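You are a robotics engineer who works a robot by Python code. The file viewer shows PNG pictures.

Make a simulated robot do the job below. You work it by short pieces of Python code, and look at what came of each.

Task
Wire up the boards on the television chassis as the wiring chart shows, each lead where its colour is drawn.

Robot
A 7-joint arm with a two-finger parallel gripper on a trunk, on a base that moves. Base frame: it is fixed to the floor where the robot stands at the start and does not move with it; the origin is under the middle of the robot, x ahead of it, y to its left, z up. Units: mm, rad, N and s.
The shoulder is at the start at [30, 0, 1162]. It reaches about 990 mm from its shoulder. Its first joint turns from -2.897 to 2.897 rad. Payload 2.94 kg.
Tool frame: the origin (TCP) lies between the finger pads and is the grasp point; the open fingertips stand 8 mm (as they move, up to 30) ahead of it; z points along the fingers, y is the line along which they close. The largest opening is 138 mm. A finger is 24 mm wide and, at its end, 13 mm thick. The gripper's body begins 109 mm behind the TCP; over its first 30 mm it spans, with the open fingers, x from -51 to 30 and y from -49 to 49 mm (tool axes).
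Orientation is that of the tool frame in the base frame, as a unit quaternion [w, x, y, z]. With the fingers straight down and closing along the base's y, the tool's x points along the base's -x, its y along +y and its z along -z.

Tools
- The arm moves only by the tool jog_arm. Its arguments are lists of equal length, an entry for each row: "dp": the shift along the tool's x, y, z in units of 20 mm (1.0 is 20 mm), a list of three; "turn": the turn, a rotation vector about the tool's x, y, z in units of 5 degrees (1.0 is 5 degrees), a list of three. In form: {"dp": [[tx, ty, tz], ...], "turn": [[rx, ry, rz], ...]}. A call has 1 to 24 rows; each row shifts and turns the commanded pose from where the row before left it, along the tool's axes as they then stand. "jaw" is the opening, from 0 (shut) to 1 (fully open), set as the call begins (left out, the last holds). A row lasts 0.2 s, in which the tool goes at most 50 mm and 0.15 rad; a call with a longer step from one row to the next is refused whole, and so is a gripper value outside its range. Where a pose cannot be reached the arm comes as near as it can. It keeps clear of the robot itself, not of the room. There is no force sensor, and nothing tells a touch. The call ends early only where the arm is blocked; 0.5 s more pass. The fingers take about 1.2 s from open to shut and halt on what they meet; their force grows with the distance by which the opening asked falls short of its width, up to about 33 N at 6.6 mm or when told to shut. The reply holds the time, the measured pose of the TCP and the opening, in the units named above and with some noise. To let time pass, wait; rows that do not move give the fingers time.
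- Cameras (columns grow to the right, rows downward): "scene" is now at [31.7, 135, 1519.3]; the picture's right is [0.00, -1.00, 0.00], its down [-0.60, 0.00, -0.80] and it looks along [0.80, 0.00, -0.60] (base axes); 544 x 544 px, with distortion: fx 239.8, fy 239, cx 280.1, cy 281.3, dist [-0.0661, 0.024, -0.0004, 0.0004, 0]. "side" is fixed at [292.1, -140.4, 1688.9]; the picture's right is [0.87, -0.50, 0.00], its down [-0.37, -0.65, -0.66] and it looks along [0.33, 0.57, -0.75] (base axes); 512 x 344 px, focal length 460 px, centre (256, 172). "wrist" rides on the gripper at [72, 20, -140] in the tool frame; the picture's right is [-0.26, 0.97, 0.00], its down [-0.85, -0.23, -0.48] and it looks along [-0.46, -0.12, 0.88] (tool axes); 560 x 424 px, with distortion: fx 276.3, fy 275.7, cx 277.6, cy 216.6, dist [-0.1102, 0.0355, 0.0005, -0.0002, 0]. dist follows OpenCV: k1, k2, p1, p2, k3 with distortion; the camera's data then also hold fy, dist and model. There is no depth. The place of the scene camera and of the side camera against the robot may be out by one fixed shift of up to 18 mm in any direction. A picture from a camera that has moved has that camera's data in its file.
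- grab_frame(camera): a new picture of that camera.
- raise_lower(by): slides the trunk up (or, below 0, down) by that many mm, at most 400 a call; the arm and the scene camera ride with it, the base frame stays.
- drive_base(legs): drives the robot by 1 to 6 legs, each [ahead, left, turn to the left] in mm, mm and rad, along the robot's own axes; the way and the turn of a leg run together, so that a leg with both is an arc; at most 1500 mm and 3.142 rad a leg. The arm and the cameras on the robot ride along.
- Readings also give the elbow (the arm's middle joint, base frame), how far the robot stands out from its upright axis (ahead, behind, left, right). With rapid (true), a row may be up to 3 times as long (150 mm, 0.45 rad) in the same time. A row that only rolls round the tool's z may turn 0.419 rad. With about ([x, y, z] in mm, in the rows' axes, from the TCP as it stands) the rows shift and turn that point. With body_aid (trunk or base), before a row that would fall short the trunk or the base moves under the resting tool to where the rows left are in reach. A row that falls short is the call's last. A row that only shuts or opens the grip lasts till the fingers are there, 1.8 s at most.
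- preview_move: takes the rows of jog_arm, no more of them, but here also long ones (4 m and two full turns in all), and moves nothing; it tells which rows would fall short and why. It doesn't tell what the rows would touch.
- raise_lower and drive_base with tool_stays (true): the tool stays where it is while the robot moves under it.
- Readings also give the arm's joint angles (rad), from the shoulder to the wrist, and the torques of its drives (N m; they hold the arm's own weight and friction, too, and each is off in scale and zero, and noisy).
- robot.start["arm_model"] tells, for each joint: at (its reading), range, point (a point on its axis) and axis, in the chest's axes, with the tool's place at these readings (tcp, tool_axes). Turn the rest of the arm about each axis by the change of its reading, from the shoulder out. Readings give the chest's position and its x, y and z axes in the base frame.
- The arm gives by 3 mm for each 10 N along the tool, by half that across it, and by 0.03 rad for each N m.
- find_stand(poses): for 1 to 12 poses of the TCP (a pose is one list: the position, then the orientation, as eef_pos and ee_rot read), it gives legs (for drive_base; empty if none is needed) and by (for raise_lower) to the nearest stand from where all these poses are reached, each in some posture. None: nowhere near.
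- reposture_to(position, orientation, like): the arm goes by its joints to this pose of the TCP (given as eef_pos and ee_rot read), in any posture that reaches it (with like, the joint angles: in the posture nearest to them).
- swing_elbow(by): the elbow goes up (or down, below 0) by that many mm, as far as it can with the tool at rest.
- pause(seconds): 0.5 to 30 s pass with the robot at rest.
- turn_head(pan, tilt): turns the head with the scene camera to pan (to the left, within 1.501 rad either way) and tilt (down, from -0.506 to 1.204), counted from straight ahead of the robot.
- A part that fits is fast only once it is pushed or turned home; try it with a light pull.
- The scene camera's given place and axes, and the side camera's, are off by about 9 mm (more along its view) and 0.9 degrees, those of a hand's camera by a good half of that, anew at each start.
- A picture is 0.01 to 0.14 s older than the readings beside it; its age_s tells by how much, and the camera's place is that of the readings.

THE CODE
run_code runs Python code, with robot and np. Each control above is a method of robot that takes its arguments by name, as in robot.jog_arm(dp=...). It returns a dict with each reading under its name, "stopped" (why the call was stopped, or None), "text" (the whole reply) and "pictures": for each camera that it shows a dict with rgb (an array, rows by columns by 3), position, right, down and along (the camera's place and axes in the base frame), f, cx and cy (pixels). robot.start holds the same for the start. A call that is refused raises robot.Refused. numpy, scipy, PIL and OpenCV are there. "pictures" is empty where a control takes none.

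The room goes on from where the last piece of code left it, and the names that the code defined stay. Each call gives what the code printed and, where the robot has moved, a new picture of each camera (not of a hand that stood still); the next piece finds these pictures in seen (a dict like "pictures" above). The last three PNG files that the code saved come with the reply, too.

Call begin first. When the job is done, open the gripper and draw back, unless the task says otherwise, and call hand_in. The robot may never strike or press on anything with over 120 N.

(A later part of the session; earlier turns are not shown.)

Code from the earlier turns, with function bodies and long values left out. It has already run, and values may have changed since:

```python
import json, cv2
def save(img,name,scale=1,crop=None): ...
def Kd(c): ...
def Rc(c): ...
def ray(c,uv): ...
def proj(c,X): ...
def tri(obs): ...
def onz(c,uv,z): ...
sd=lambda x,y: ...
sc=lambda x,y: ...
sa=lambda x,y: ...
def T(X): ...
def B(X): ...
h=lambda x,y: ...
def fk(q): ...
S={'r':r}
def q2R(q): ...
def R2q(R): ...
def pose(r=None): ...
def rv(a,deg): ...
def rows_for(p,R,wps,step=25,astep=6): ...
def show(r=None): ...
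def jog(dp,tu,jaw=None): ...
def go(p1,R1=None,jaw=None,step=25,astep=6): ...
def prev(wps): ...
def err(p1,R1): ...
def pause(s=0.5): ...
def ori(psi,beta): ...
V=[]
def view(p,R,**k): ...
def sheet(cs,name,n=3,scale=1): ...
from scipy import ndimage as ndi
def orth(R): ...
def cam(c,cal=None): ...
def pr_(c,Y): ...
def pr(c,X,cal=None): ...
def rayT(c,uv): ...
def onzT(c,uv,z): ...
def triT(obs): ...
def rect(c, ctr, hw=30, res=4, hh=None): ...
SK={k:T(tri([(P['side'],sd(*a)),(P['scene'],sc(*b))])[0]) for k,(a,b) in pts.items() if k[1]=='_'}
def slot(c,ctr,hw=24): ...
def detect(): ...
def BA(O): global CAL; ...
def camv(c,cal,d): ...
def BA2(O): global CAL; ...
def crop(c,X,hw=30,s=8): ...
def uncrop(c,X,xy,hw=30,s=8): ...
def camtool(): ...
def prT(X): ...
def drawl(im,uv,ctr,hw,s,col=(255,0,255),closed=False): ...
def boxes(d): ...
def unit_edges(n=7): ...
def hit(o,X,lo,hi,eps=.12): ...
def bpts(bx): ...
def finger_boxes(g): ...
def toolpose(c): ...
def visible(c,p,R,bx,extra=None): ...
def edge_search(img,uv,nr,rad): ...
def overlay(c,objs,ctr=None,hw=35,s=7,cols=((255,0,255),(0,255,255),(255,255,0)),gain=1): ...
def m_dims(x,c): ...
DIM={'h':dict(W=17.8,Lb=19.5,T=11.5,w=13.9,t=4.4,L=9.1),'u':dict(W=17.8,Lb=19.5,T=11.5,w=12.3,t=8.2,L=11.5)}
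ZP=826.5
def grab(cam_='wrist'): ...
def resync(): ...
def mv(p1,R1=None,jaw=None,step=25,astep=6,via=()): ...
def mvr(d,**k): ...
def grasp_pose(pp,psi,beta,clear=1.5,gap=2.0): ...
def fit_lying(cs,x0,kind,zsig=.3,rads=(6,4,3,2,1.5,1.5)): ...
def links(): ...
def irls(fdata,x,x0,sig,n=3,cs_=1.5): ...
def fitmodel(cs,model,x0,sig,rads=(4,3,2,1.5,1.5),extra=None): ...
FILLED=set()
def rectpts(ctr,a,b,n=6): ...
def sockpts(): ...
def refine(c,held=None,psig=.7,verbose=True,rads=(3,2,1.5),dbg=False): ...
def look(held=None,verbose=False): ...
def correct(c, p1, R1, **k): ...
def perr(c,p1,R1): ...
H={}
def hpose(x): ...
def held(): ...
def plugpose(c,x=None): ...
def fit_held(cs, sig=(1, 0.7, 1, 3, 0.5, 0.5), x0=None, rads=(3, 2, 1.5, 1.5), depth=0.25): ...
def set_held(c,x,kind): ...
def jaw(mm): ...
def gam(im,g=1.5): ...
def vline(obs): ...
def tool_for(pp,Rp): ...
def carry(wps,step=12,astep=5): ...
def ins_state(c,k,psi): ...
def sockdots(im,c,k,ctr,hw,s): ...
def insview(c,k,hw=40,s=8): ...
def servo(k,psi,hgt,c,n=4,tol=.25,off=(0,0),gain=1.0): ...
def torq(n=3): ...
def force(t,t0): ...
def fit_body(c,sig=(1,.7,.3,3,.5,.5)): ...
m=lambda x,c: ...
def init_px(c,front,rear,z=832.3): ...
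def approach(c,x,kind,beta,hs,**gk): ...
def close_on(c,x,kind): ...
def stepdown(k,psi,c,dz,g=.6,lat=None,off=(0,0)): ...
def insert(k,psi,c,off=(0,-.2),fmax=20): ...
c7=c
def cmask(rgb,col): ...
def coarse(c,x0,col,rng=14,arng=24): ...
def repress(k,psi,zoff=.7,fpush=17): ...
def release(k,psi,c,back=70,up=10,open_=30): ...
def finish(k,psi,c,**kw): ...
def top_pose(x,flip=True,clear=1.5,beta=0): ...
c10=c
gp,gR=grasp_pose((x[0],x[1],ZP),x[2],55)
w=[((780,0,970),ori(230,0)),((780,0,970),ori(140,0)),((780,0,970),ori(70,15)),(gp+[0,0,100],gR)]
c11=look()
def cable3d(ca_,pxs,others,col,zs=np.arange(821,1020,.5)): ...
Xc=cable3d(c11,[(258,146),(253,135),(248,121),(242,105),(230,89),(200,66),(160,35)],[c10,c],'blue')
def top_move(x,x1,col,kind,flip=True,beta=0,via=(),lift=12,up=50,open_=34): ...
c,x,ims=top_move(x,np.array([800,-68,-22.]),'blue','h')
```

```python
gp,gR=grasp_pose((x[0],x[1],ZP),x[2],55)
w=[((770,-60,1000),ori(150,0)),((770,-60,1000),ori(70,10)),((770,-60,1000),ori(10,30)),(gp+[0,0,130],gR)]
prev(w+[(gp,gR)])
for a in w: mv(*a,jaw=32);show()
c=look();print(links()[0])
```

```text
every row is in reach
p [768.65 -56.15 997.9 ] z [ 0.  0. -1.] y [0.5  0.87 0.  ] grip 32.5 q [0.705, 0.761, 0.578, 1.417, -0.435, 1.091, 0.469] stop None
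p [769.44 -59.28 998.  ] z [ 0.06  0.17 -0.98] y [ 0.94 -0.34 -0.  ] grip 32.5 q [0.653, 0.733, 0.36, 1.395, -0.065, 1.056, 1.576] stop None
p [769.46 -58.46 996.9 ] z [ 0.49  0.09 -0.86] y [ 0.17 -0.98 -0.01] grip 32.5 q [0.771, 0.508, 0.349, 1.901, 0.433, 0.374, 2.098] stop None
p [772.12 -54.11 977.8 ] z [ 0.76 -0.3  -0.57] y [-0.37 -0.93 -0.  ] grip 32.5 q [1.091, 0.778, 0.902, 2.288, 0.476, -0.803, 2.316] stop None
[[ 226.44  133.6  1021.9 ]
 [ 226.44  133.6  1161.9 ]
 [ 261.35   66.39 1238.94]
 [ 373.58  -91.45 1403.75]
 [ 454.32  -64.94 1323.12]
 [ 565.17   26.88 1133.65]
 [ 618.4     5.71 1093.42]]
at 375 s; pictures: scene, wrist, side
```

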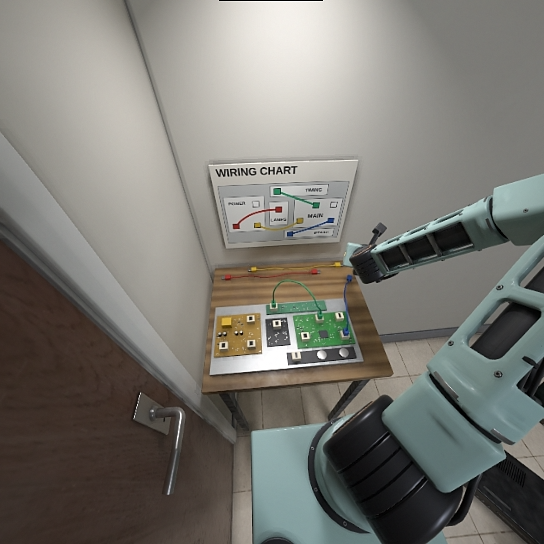

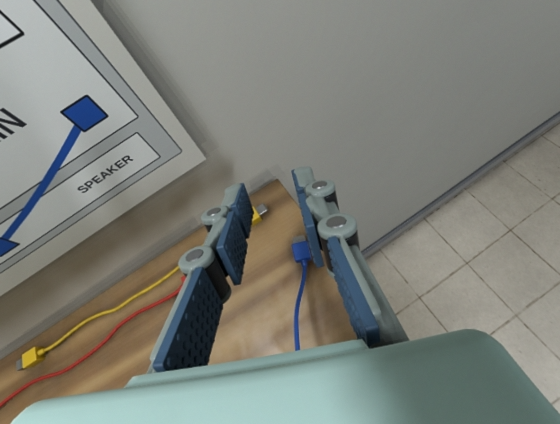

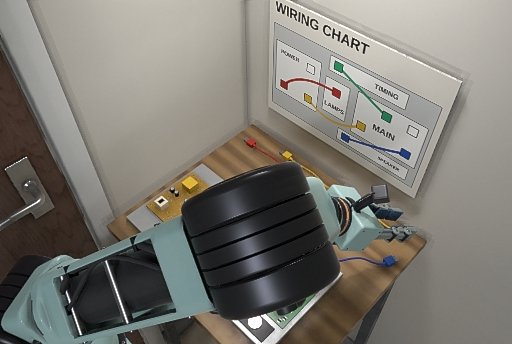

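```python
c,x,ims=approach(c,x,'h',55,[70,40,20,8]);sheet(ims,'a.png',4);show()
```

```text
70 plug [801.09 -67.89 -21.15 826.47] 0.23 err [ 0.59  1.54 -1.7 ] [ 0.2  -0.04 -1.23]
40 plug [801.25 -68.85 -20.85 826.43] 0.37 err [ 0.99 -1.1   0.66] [-0.17 -0.24 -0.16]
20 plug [800.75 -68.64 -21.01 826.42] 0.35 err [-0.48  0.65  0.18] [-0.05  0.19 -0.23]
8 plug [801.06 -68.94 -20.68 826.42] 0.43 err [-0.48  0.8  -0.31] [-0.1  -0.26  0.12]
p [771.55 -56.54 856.7 ] z [ 0.77 -0.29 -0.57] y [-0.35 -0.94 -0.  ] grip 32.5 q [1.019, 1.14, 0.74, 2.196, 0.19, -0.997, 2.339] stop None
at 382 s; pictures: scene, wrist, side, a.png
```

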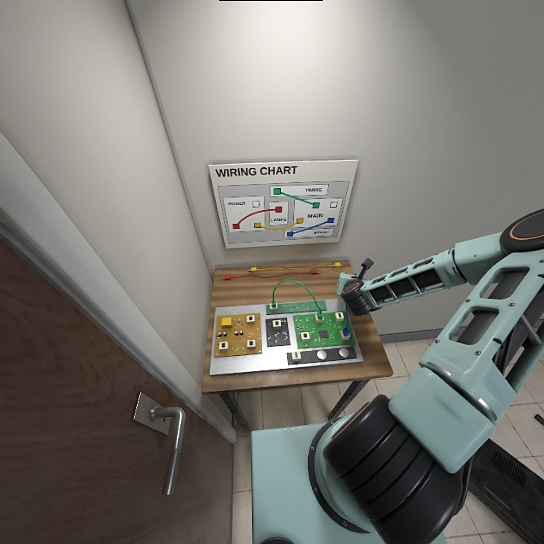

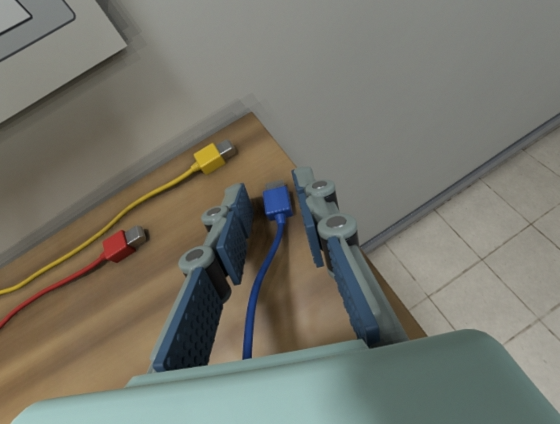

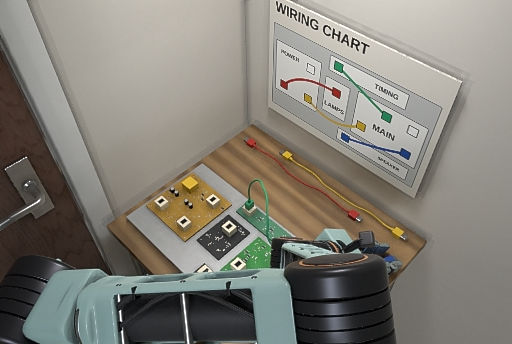

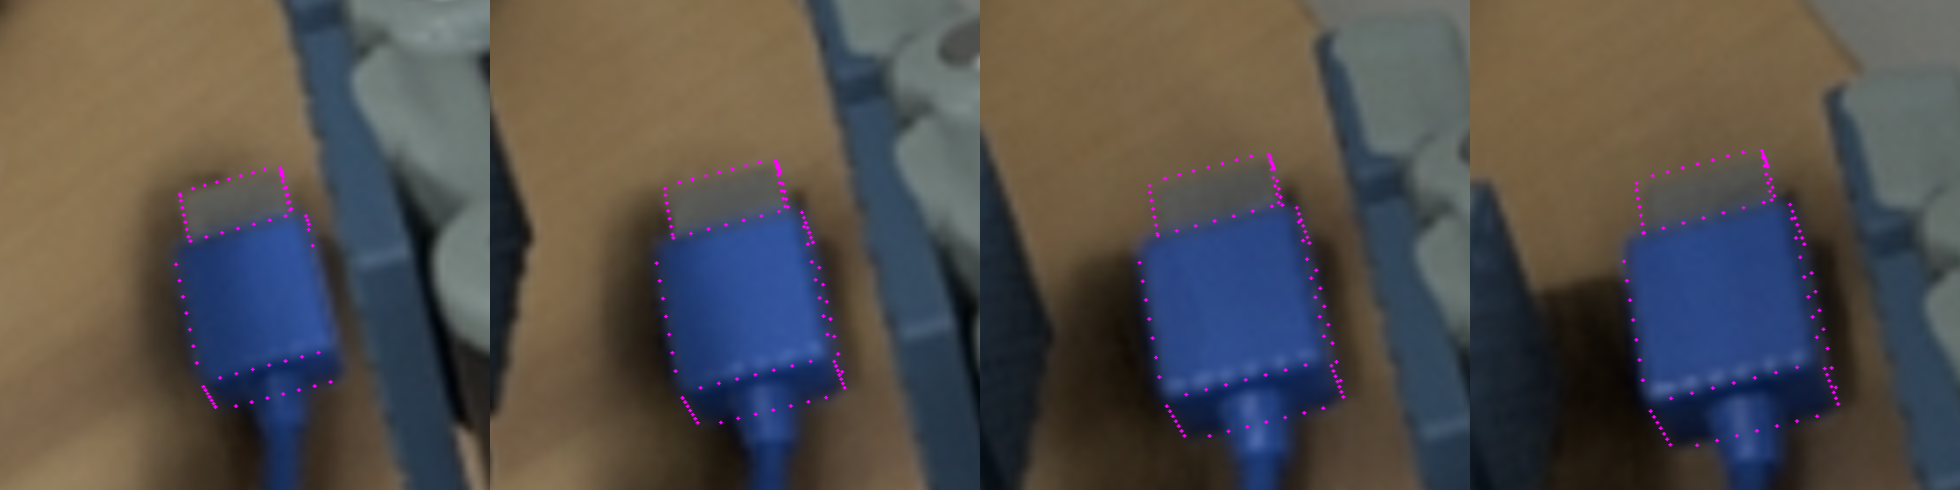

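```python
c,x,ims=approach(c,x,'h',55,[0])
ca,ia=close_on(c,x,'h')
mvr([-8,3,30],step=10);cb=look(held());xb,e,ib=fit_held([cb]);print(xb,e,cb['grip'])
sheet(ia+ib,'a.png',2)
k='S_blu'
w=[((760,-70,920),-10,60),((690,-60,980),20,40),((600,-30,1010),60,35),((520,60,1000),85,30),((498,140,940),90,15),(SK[k]+[0,0,28],90,0)]
prev([tool_for(p,ori(a,b)) for p,a,b in w])
carry(w[:2]);show()
```

```text
0 plug [800.79 -68.15 -20.73 826.34] 0.46 err [ 0.48 -0.57  0.84] [0.42 0.21 0.17]
expected [-1.62 -0.15 37.9  35.35  0.    0.  ]
grip 18.3 held [-1.83 -0.03 37.88 34.82  0.    0.  ] 0.41586570284352914 [800.67 -68.22 826.17]
[-2.14  0.2  37.79 32.06  0.11 -0.1 ] 0.3274727515725813 18.3
every row is in reach
p [ 689.24  -59.97 1016.2 ] z [ 0.08  0.03 -1.  ] y [ 0.34 -0.94  0.  ] grip 18.3 q [0.024, 0.492, -0.515, 1.782, 0.382, 0.901, 2.077] stop None
at 391 s; pictures: scene, wrist, side, a.png
```

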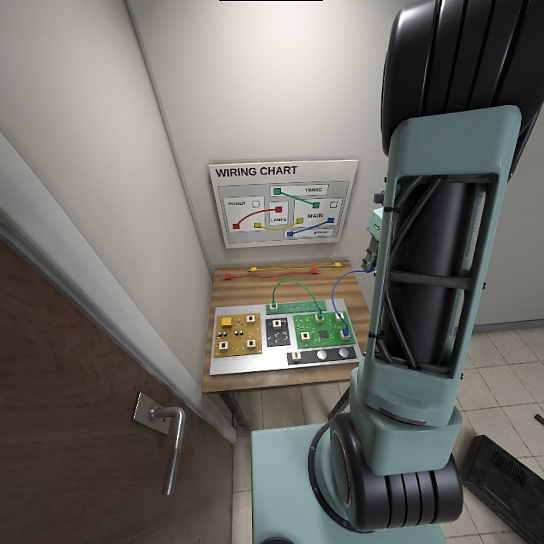

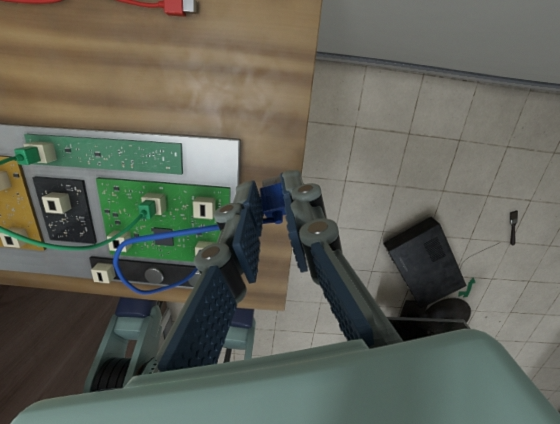

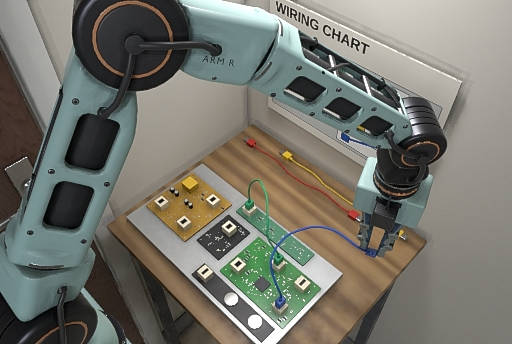

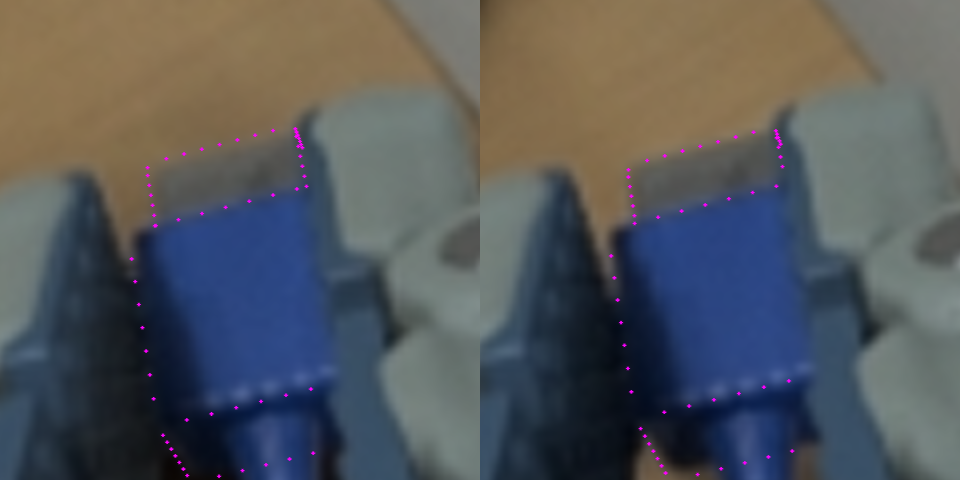

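```python
def carry_g(wps,vmax=345,**k):
    for w_ in wps:
        ok=carry([w_],**k);L=links()[0];print(w_[1:],'elbow',L[3],'wrist',L[5],'q',S['r']['joint angles'])
        if not ok or L[3][1]>vmax or L[5][1]>395: print('GUARD');return False
    return True
w=[((660,-50,1060),45,70),((570,20,1130),85,85),((520,150,1090),90,75),((500,200,1000),90,45)]
prev([tool_for(p,ori(a,b)) for p,a,b in w])
carry_g(w)
```

```text
every row is in reach
(45, 70) elbow [ 344.     59.43 1495.8 ] wrist [ 534.74 -172.13 1312.31] q [0.48, 0.304, -0.354, 1.934, 0.82, 1.115, 1.091]
(85, 85) elbow [ 354.78   33.7  1484.96] wrist [ 548.76 -213.73 1327.44] q [0.607, 0.374, -0.269, 1.773, 0.668, 1.709, 0.616]
(90, 75) elbow [ 268.22  110.47 1520.48] wrist [ 517.04  -44.05 1325.84] q [0.391, 0.038, -0.162, 2.217, 0.604, 1.344, 0.74]
(90, 45) elbow [ 225.76  121.17 1523.45] wrist [ 499.    153.87 1304.5 ] q [-0.421, -0.105, -0.332, 2.44, 0.187, 0.789, 1.529]
at 402 s; pictures: scene, wrist, side
```

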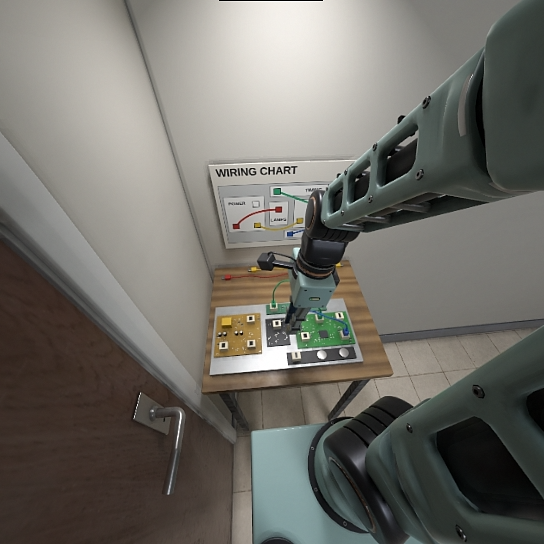

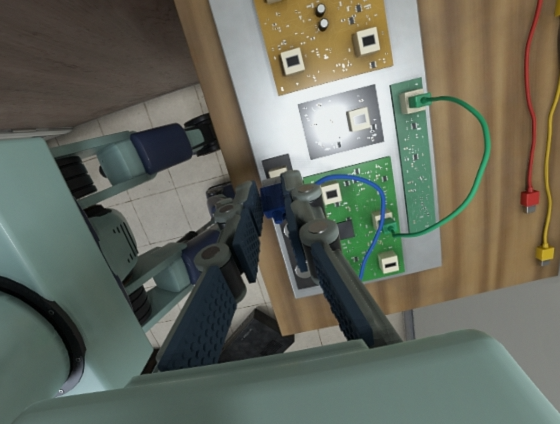

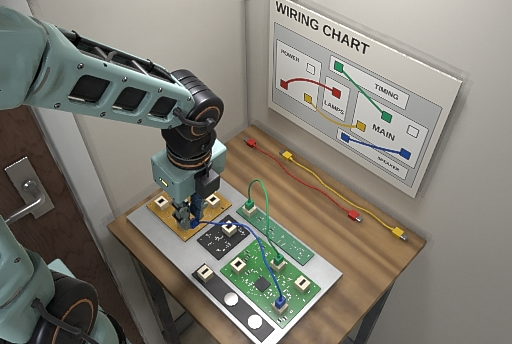

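```python
w=[((490,235,950),90,35),((492,210,915),90,22),((496,190,895),90,10),(SK[k]+[0,0,28],90,0)]
prev([tool_for(p,ori(a,b)) for p,a,b in w])
if carry_g(w):
    c=look(held(),True);xb,e,ib=fit_held([c]);print(ins_state(c,k,90),xb,e)
    save(gam(insview(c,k,40,8)),'a.png')
```

```text
every row is in reach
(90, 35) elbow [ 267.5   163.46 1519.58] wrist [ 487.89  241.95 1257.03] q [-1.072, 0.054, -0.693, 2.47, 0.045, 0.627, 1.916]
(90, 22) elbow [ 294.36  232.21 1502.63] wrist [ 490.76  283.73 1215.5 ] q [-1.148, 0.26, -0.677, 2.438, -0.075, 0.6, 2.117]
(90, 10) elbow [ 305.46  309.38 1468.32] wrist [ 494.62  327.25 1172.41] q [-1.262, 0.485, -0.709, 2.37, -0.103, 0.637, 2.241]
(90, 0) elbow [ 307.57  362.23 1430.11] wrist [ 496.86  362.7  1133.73] q [-1.319, 0.661, -0.696, 2.29, -0.113, 0.712, 2.332]
GUARD
at 408 s; pictures: scene, wrist, side
```

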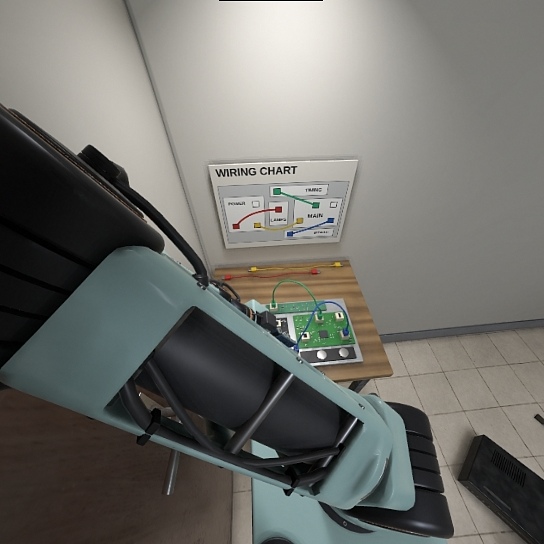

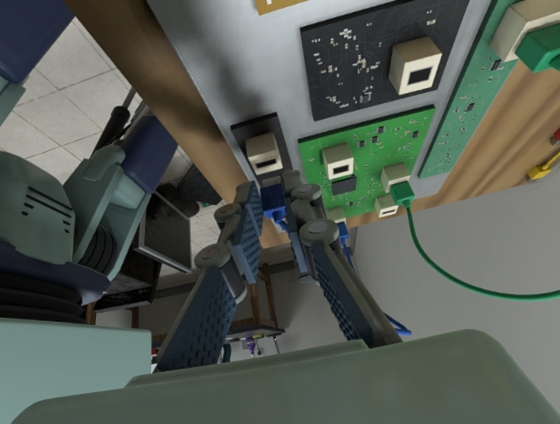

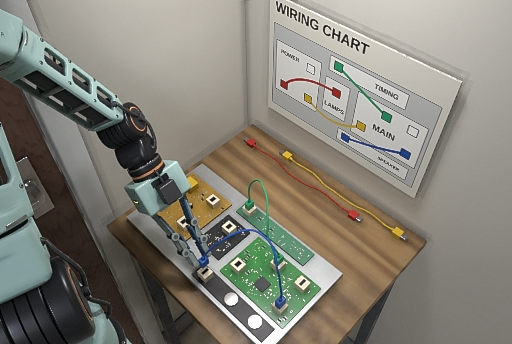

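```python
print(S['r']['stands out'],S['r']['joint torques'])
r=robot.swing_elbow(by=40);S['r']=r;print(r['stopped'],r['stands out'],links()[0][3]);show()
print(err(*S['cmd']))
```

```text
[354.0, 283.0, 304.0, 283.0] [-0.58, -9.86, -4.31, -1.44, -0.69, 0.62, -0.03]
None [354.0, 283.0, 290.0, 283.0] [ 339.19  326.75 1444.89]
p [498.51 206.49 912.4 ] z [ 0.   -0.58 -0.82] y [1. 0. 0.] grip 18.3 q [-1.108, 0.581, -0.457, 2.286, -0.333, 0.752, 2.534] stop None
(array([ 0.67,  2.57, -1.33]), array([ 0.04, -0.08,  0.04]))
at 409 s; pictures: scene, wrist, side
```

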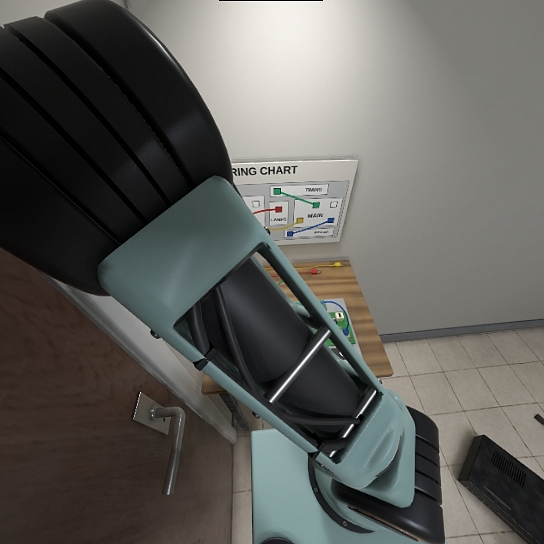

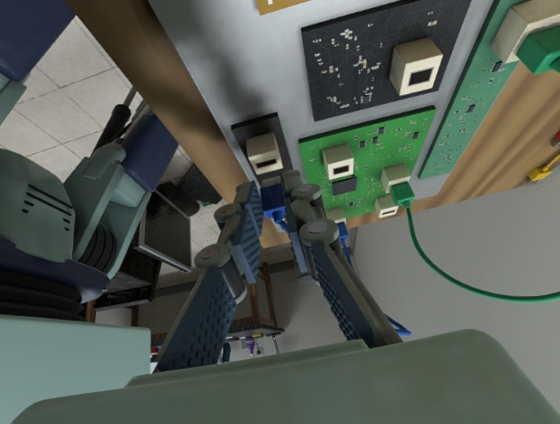

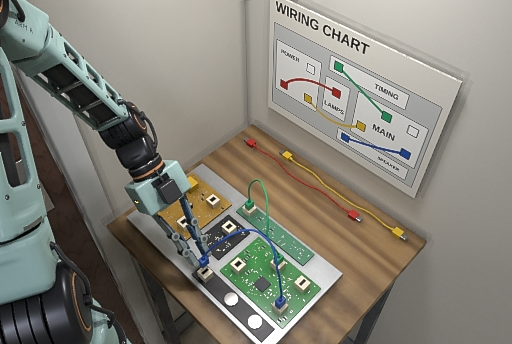

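```python
_jog=jog
def jog(dp,tu,jaw=None):
    ok=_jog(dp,tu,jaw)
    if S['r']['stands out'][2]>312: print('NEAR WALL',S['r']['stands out']);S['near']=True
    return ok
resync()
c=look(held(),True);xb,e,ib=fit_held([c]);print(ins_state(c,k,90),xb,e);H['x'][1]=xb[1]
c=servo(k,90,7,c,1);print(S['r']['stands out'],links()[0][3])
c=servo(k,90,2.5,c,2,tol=.5,gain=.8);print(S['r']['stands out'],links()[0][3])
save(gam(insview(c,k,30,10)),'a.png')
```

```text
refine [ 0.41  0.47 -0.38  0.01 -0.07  0.01] n 169 mad 0.30
(array([ 1.56,  2.42, 16.52]), array([ 0.18, -0.18,  0.03])) [-2.17  0.2  37.81 31.86  0.27 -0.07] 0.2480101425685558
[0.36 0.62 6.81] [ 0.12 -0.16  0.01]
[353.0, 283.0, 288.0, 283.0] [ 343.01  333.46 1438.53]
[-0.2   0.23  3.48] [ 0.13 -0.12  0.01]
[-0.16  0.2   3.48] [ 0.12 -0.11  0.01]
[352.0, 283.0, 287.0, 283.0] [ 344.49  335.5  1436.42]
at 413 s; pictures: scene, wrist, side, a.png
```

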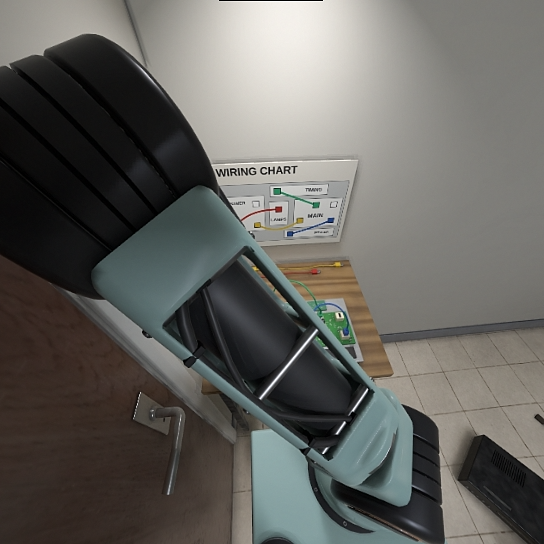

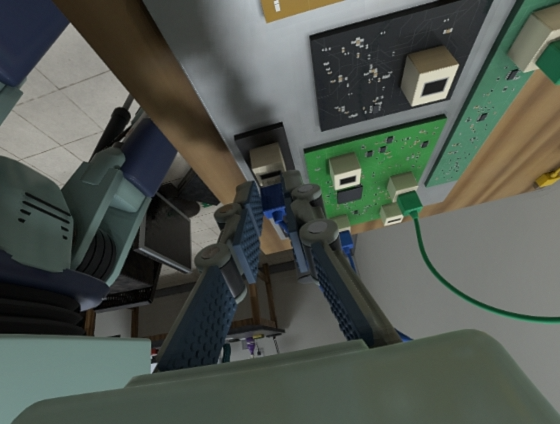

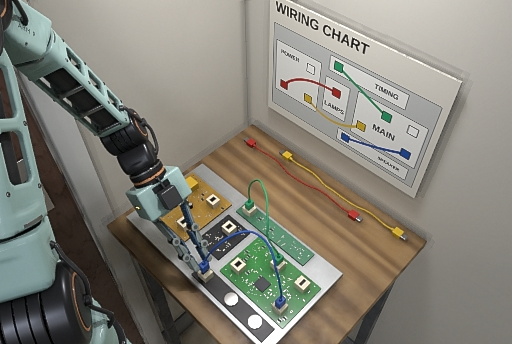

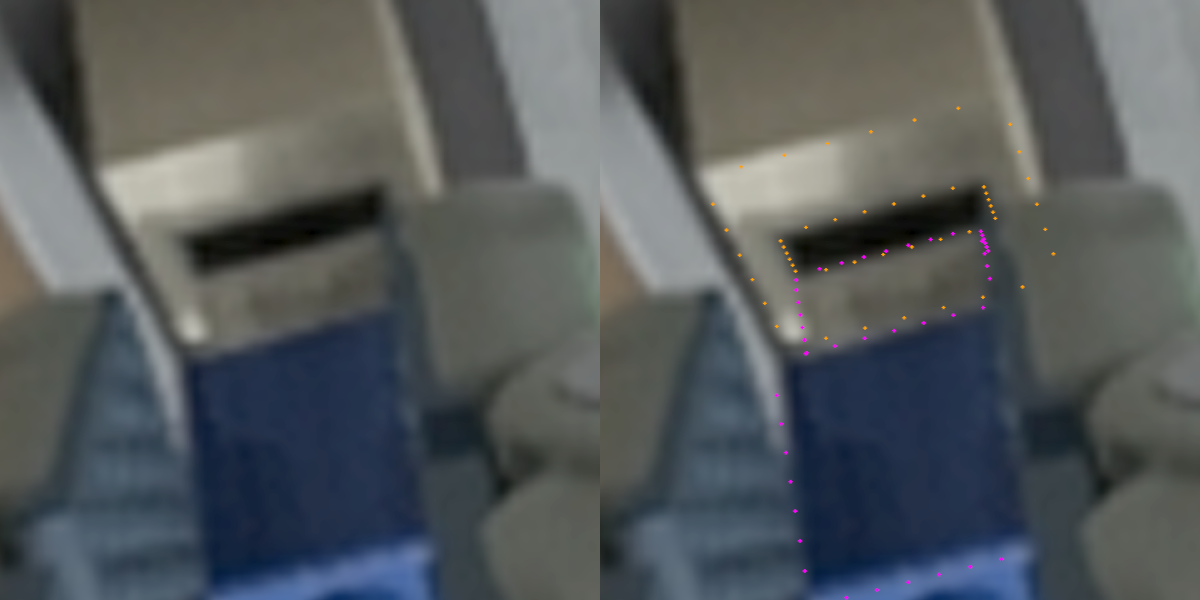

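```python
c,ok,ims=insert(k,90,c,off=(0,.2));print(ok,S['r']['stands out'],links()[0][3]);sheet(ims,'a.png',6)
```

```text
tip [-0.07 -1.17  1.25] cmd [-0.55 -1.14  1.96] ang [ 0.13 -0.02 -0.03] F [-0.  -0.1 -0.1] grip 18.3
tip [-0.22 -0.14  0.57] cmd [-0.5  -0.54  0.66] ang [ 0.1  -0.02  0.07] F [ 0.1 -0.6  0.1] grip 18.3
tip [-0.27  0.22 -0.11] cmd [-0.38 -0.34 -0.64] ang [-0.23 -0.15 -0.03] F [ 1.  -2.5  1.5] grip 18.3
tip [-0.33  0.15 -1.31] cmd [-0.21 -0.35 -1.94] ang [-0.08 -0.18  0.03] F [ 0.7 -1.5  2.5] grip 18.3
tip [-0.26 -0.08 -2.01] cmd [-0.21 -0.35 -3.44] ang [-0.27 -0.11  0.02] F [ 1.1 -1.5  4.8] grip 18.3
tip [-0.04 -0.33 -3.08] cmd [-0.21 -0.35 -4.94] ang [-0.13 -0.18  0.03] F [ 1.2 -1.9  5.5] grip 18.3
tip [-0.13 -0.08 -3.49] cmd [-0.21 -0.35 -6.44] ang [-0.2  -0.19 -0.01] F [ 1.6 -2.   6.9] grip 18.3
tip [-0.12 -0.01 -5.83] cmd [-0.21 -0.35 -7.94] ang [-0.22 -0.24  0.09] F [ 1.6 -1.9  7. ] grip 18.3
tip [-0.04 -0.07 -7.17] cmd [-0.21 -0.35 -9.44] ang [-0.23 -0.14  0.1 ] F [ 1.5 -1.8  7. ] grip 18.3
tip [-0.25  0.49 -8.05] cmd [ -0.21  -0.35 -10.94] ang [-0.45 -0.25  0.05] F [ 2.2 -3.5  7.9] grip 18.3
tip [ 0.04  0.13 -8.52] cmd [ -0.21  -0.35 -12.44] ang [-0.6  -0.17 -0.06] F [ 2.8 -3.7 10.1] grip 18.3
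LARGE ERR (array([0.27, 1.54, 5.34]), array([-0.84, -0.  ,  0.15]))
tip [ 0.05  0.53 -8.8 ] cmd [ -0.21  -0.35 -13.94] ang [-0.64 -0.35  0.17] F [ 5.4 -3.8 14.3] grip 18.3
True [350.0, 283.0, 296.0, 283.0] [ 347.66  347.36 1425.88]
at 438 s; pictures: scene, wrist, side, a.png
```

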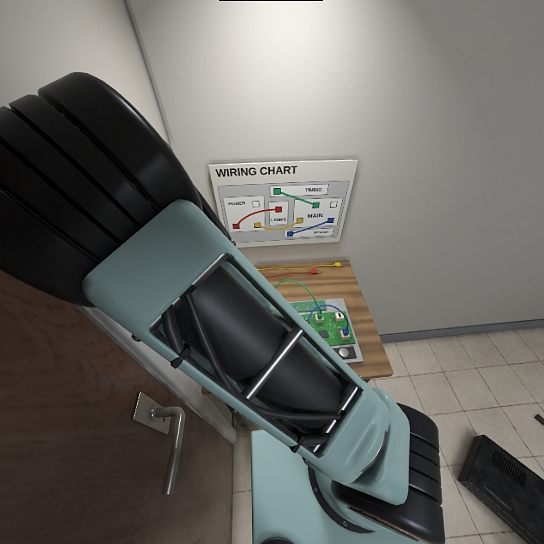

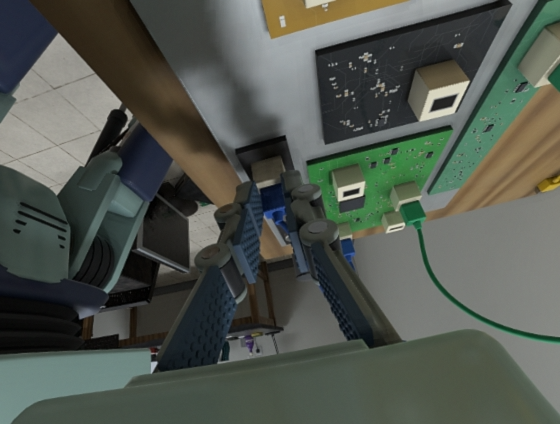

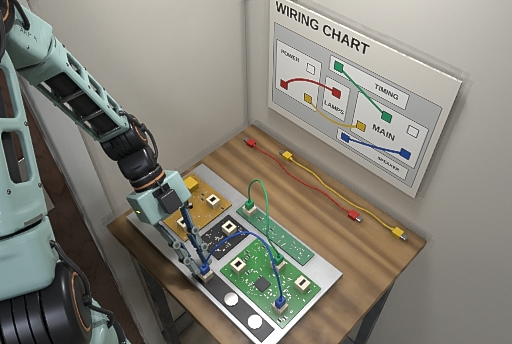

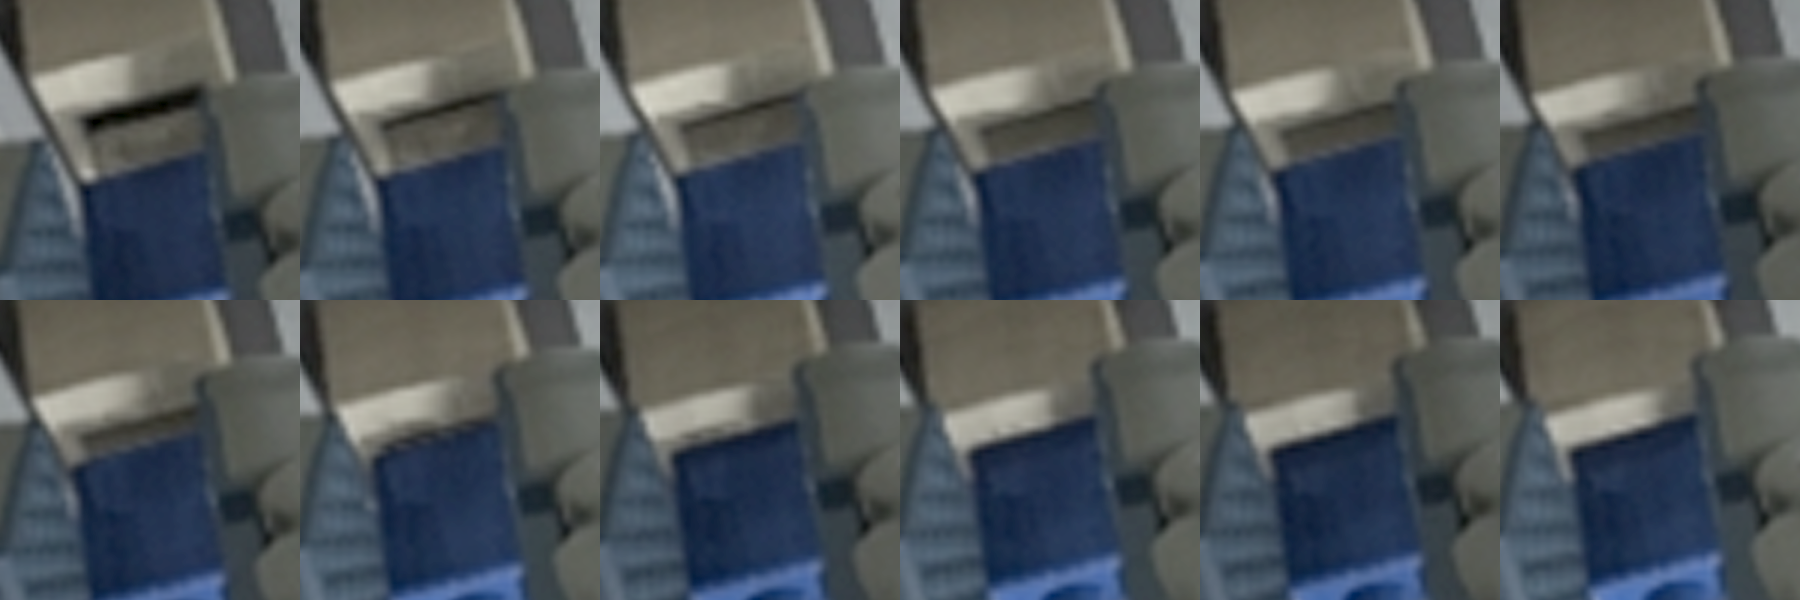

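```python
_release=release
def release(k,psi,c,open_=30,**kw):
    if psi!=90: return _release(k,psi,c,open_=open_,**kw)
    c=stepdown(k,psi,c,(c['cz'][2]-c['d'][2])*.55,lat=(0,0))
    print('jaw',jaw(open_));FILLED.add(k);p_,R_=S['cmd']
    mv(p_+[0,3,25],step=8);c3=look();print(S['r']['stands out'])
    mv(p_+[0,0,60],rv([1,0,0],10)@R_,step=12);c4=look();print(S['r']['stands out'])
    m=lambda x,c:(SK[k]+x[:3],ori(psi,0),boxes(DIM['h'])[:1])
    print('seat offset',fitmodel([c3,c4],m,np.zeros(3),[.2,.2,3]))
    return [gam(crop(a,SK[k]+[0,0,8],35,7)) for a in (c3,c4)]
sheet(finish(k,90,c),'a.png',2)
mv((510,200,1040),ori(90,10));print(S['r']['stands out']);c12=look()
```

```text
tip [ 0.07  0.51 -8.61] cmd [-0.21 -0.35 -8.5 ] ang [ 0.12 -0.23  0.22] F [ 2.6 -2.6  0.7] grip 18.3
tip [ 0.18  0.31 -8.85] cmd [-0.21 -0.35 -7.5 ] ang [ 0.35 -0.2   0.07] F [-0.2 -0.1 -2.7] grip 18.3
tip [ 0.17  0.32 -8.61] cmd [ -0.21  -0.35 -10.72] ang [-0.19 -0.12  0.08] F [ 1.2 -0.9  5. ] grip 18.3
LARGE ERR (array([-1.02,  0.65,  5.34]), array([-0.85, -0.05,  0.  ]))
tip [ 0.15  0.33 -8.83] cmd [ -0.21  -0.35 -14.94] ang [-0.75 -0.19  0.05] F [ 3.2 -1.9 14.1] grip 18.3
tip [ 0.12  0.44 -8.77] cmd [ -0.21  -0.35 -11.58] ang [-0.39 -0.17  0.06] F [ 1.7 -1.2  7.4] grip 18.3
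jaw 30.0
[351.0, 283.0, 290.0, 283.0]
[350.0, 283.0, 283.0, 283.0]
seat offset (array([-0.17,  0.01,  0.04]), np.float64(0.48530025226934104))
[359.0, 283.0, 283.0, 283.0]
at 454 s; pictures: scene, wrist, side, a.png
```

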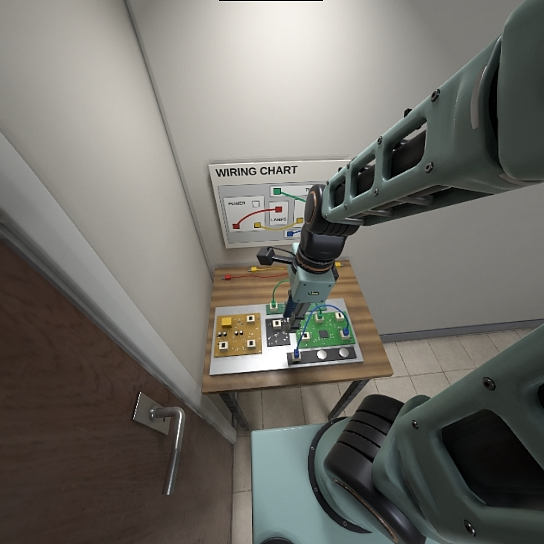

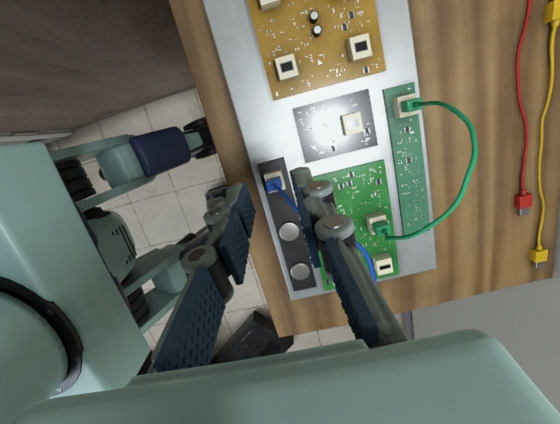

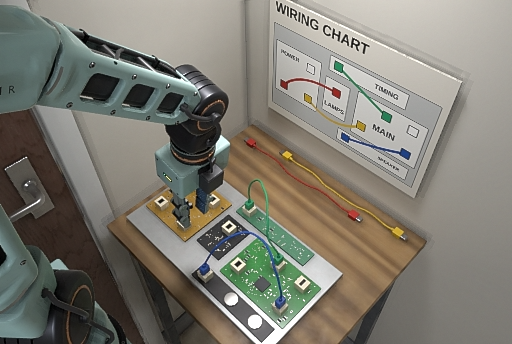

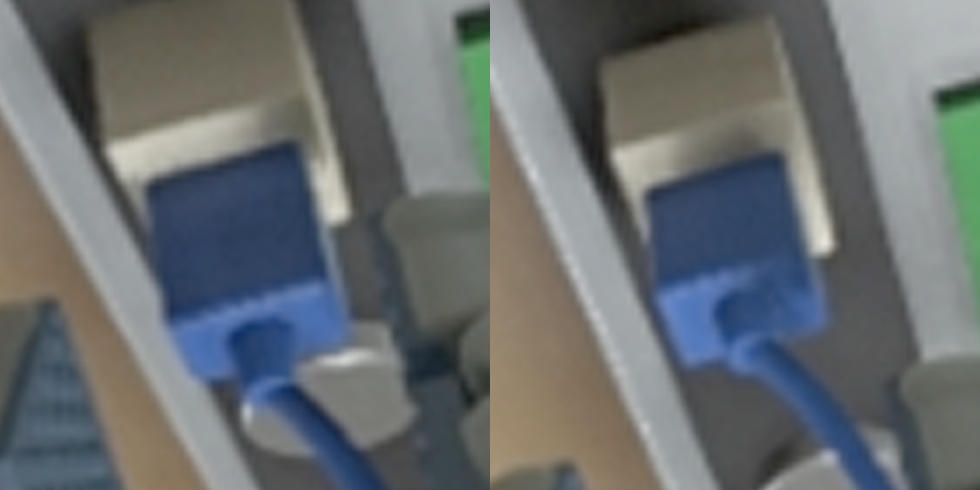

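```python
mv((600,160,1060),ori(180,5),via=[((560,180,1060),ori(135,5))],jaw=100);c13=look()
mv((560,130,1060),ori(180,0));c14=look()
mv((680,100,1060),ori(190,25));c15=look()
save(c13['rgb'],'a.png',2);save(c15['rgb'],'b.png',2)
def skel(c,col,n=14):
    m=cmask(c['rgb'],col);d=cv2.distanceTransform(m.astype(np.uint8),cv2.DIST_L2,3)
    ys,xs=np.nonzero((d>=ndi.maximum_filter(d,3)-.01)&(d>=1));P_=np.c_[xs,ys].astype(float);out=[]
    for p in P_:
        if all(np.linalg.norm(p-q)>n for q in out): out.append(p)
    return out
Xb=cable3d(c13,skel(c13,'blue'),[c14,c15,c12],'blue');Xb=Xb[Xb[:,3]<12];print(Xb[np.argsort(Xb[:,1])])
```

```text
[[570.33  78.67 975.5    8.35]
 [572.29 102.45 980.5   -5.7 ]
 [570.94 115.58 979.5   -6.14]
 [567.01 127.13 976.    -6.3 ]
 [559.07 137.5  973.5    3.61]
 [528.97 156.7  949.    10.6 ]
 [519.3  164.1  936.5   -5.01]
 [509.83 173.76 907.    -7.39]
 [492.46 180.24 870.   -12.61]]
at 462 s; pictures: scene, wrist, side, a.png, b.png
```

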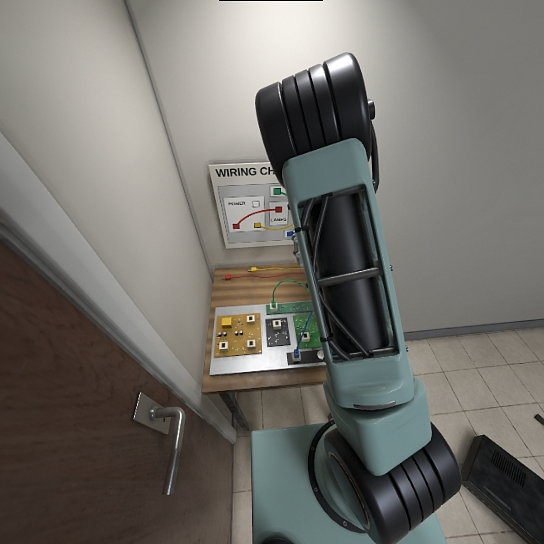

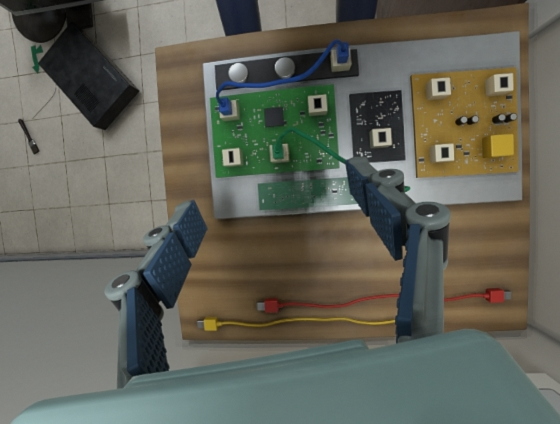

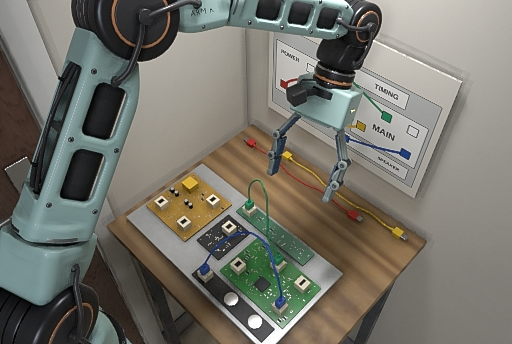

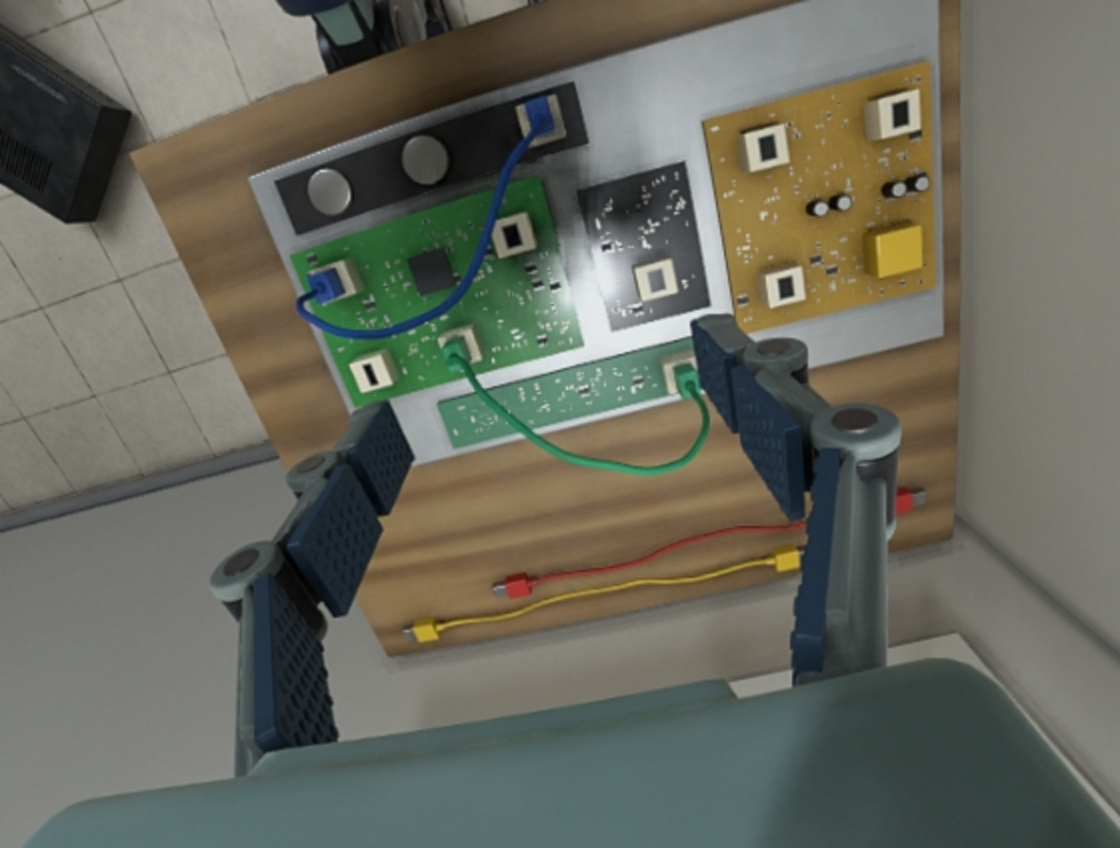

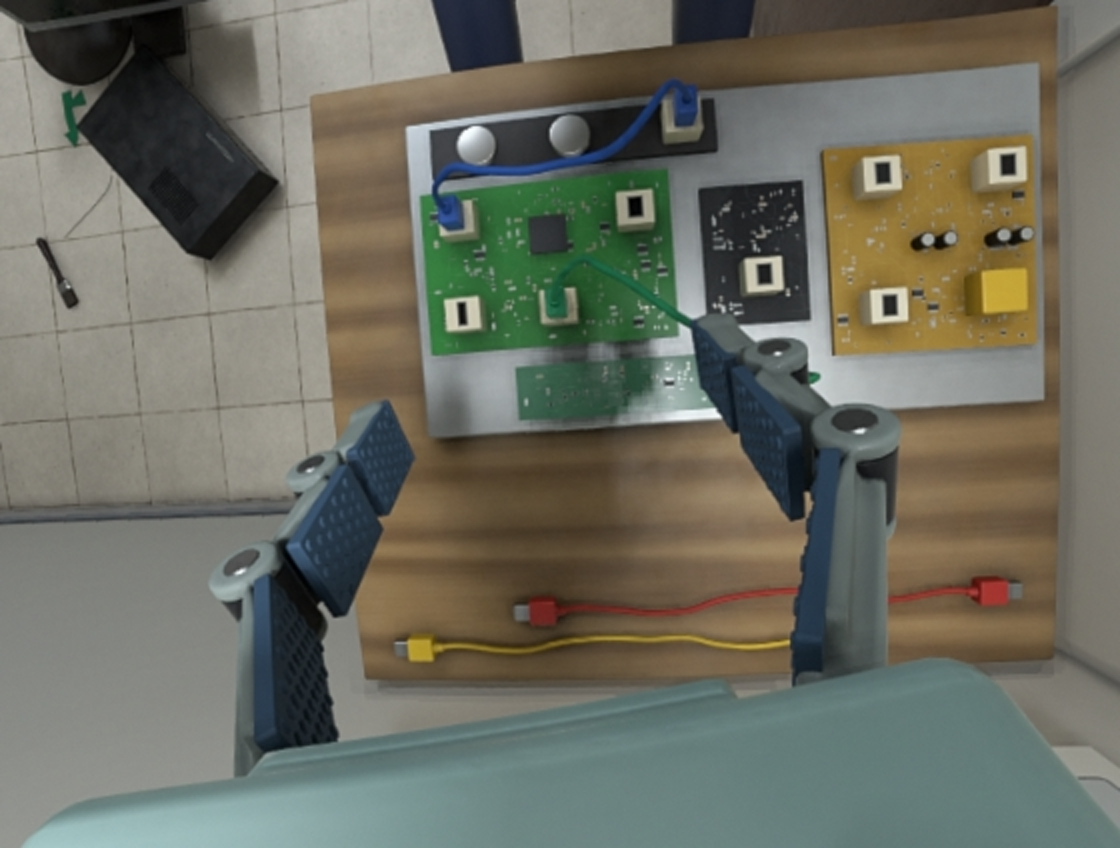

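```python
def gmask(rgb):
    r_,g_,b_=[rgb[...,i].astype(float)+1 for i in range(3)];return (g_>2.0*r_)&(b_>1.3*r_)&(g_>1.2*b_)
_cm=cmask
def cmask(rgb,col): return gmask(rgb) if col=='green' else _cm(rgb,col)
Xg=cable3d(c13,[(229,180),(233,190),(240,201),(255,215),(275,226),(300,233),(325,235),(345,228),(354,210)],[c14,c15,c12,c7],'green');print(Xg)
for col in ('yellow','red'):
    X=np.array([onzT(c15,p,823) for p in skel(c15,col,16) if p[1]>285 and p[1]<335]);print(col,X[np.argsort(X[:,1])][:,:2].round().tolist())
im,X=rect(V[16],np.array([850,50,820.5]),170,3,80);im2,_=rect(V[15],np.array([850,300,820.5]),170,3,80)
for a in (im,im2):
    for uu in (890,900,910): cv2.line(a,(0,int((930-uu)*3)),(30,int((930-uu)*3)),(255,0,255),1)
sheet([gam(im),gam(im2)],'a.png',1)
save(gam(V[9]['rgb']),'b.png',4,(0,90,160,300))
```

```text
[[617.65  92.74 877.   -10.82]
 [609.41 114.5  956.5   -1.09]
 [617.18 121.24 971.5    1.42]
 [628.46 133.68 986.5    4.36]
 [641.99 148.37 990.    -1.03]
 [654.96 168.09 989.5   17.92]
 [667.18 189.69 982.    16.32]
 [674.06 211.08 965.5    0.13]
 [673.32 228.46 932.    15.56]]
yellow [[865.0, -20.0], [867.0, 6.0], [869.0, 31.0], [863.0, 74.0], [861.0, 100.0], [863.0, 124.0], [863.0, 152.0], [865.0, 176.0], [873.0, 211.0], [872.0, 235.0]]
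red [[837.0, 59.0], [836.0, 87.0], [838.0, 111.0], [843.0, 136.0], [837.0, 184.0], [832.0, 211.0], [831.0, 239.0], [841.0, 333.0], [838.0, 359.0], [840.0, 389.0]]
at 462 s; pictures: a.png, b.png
```

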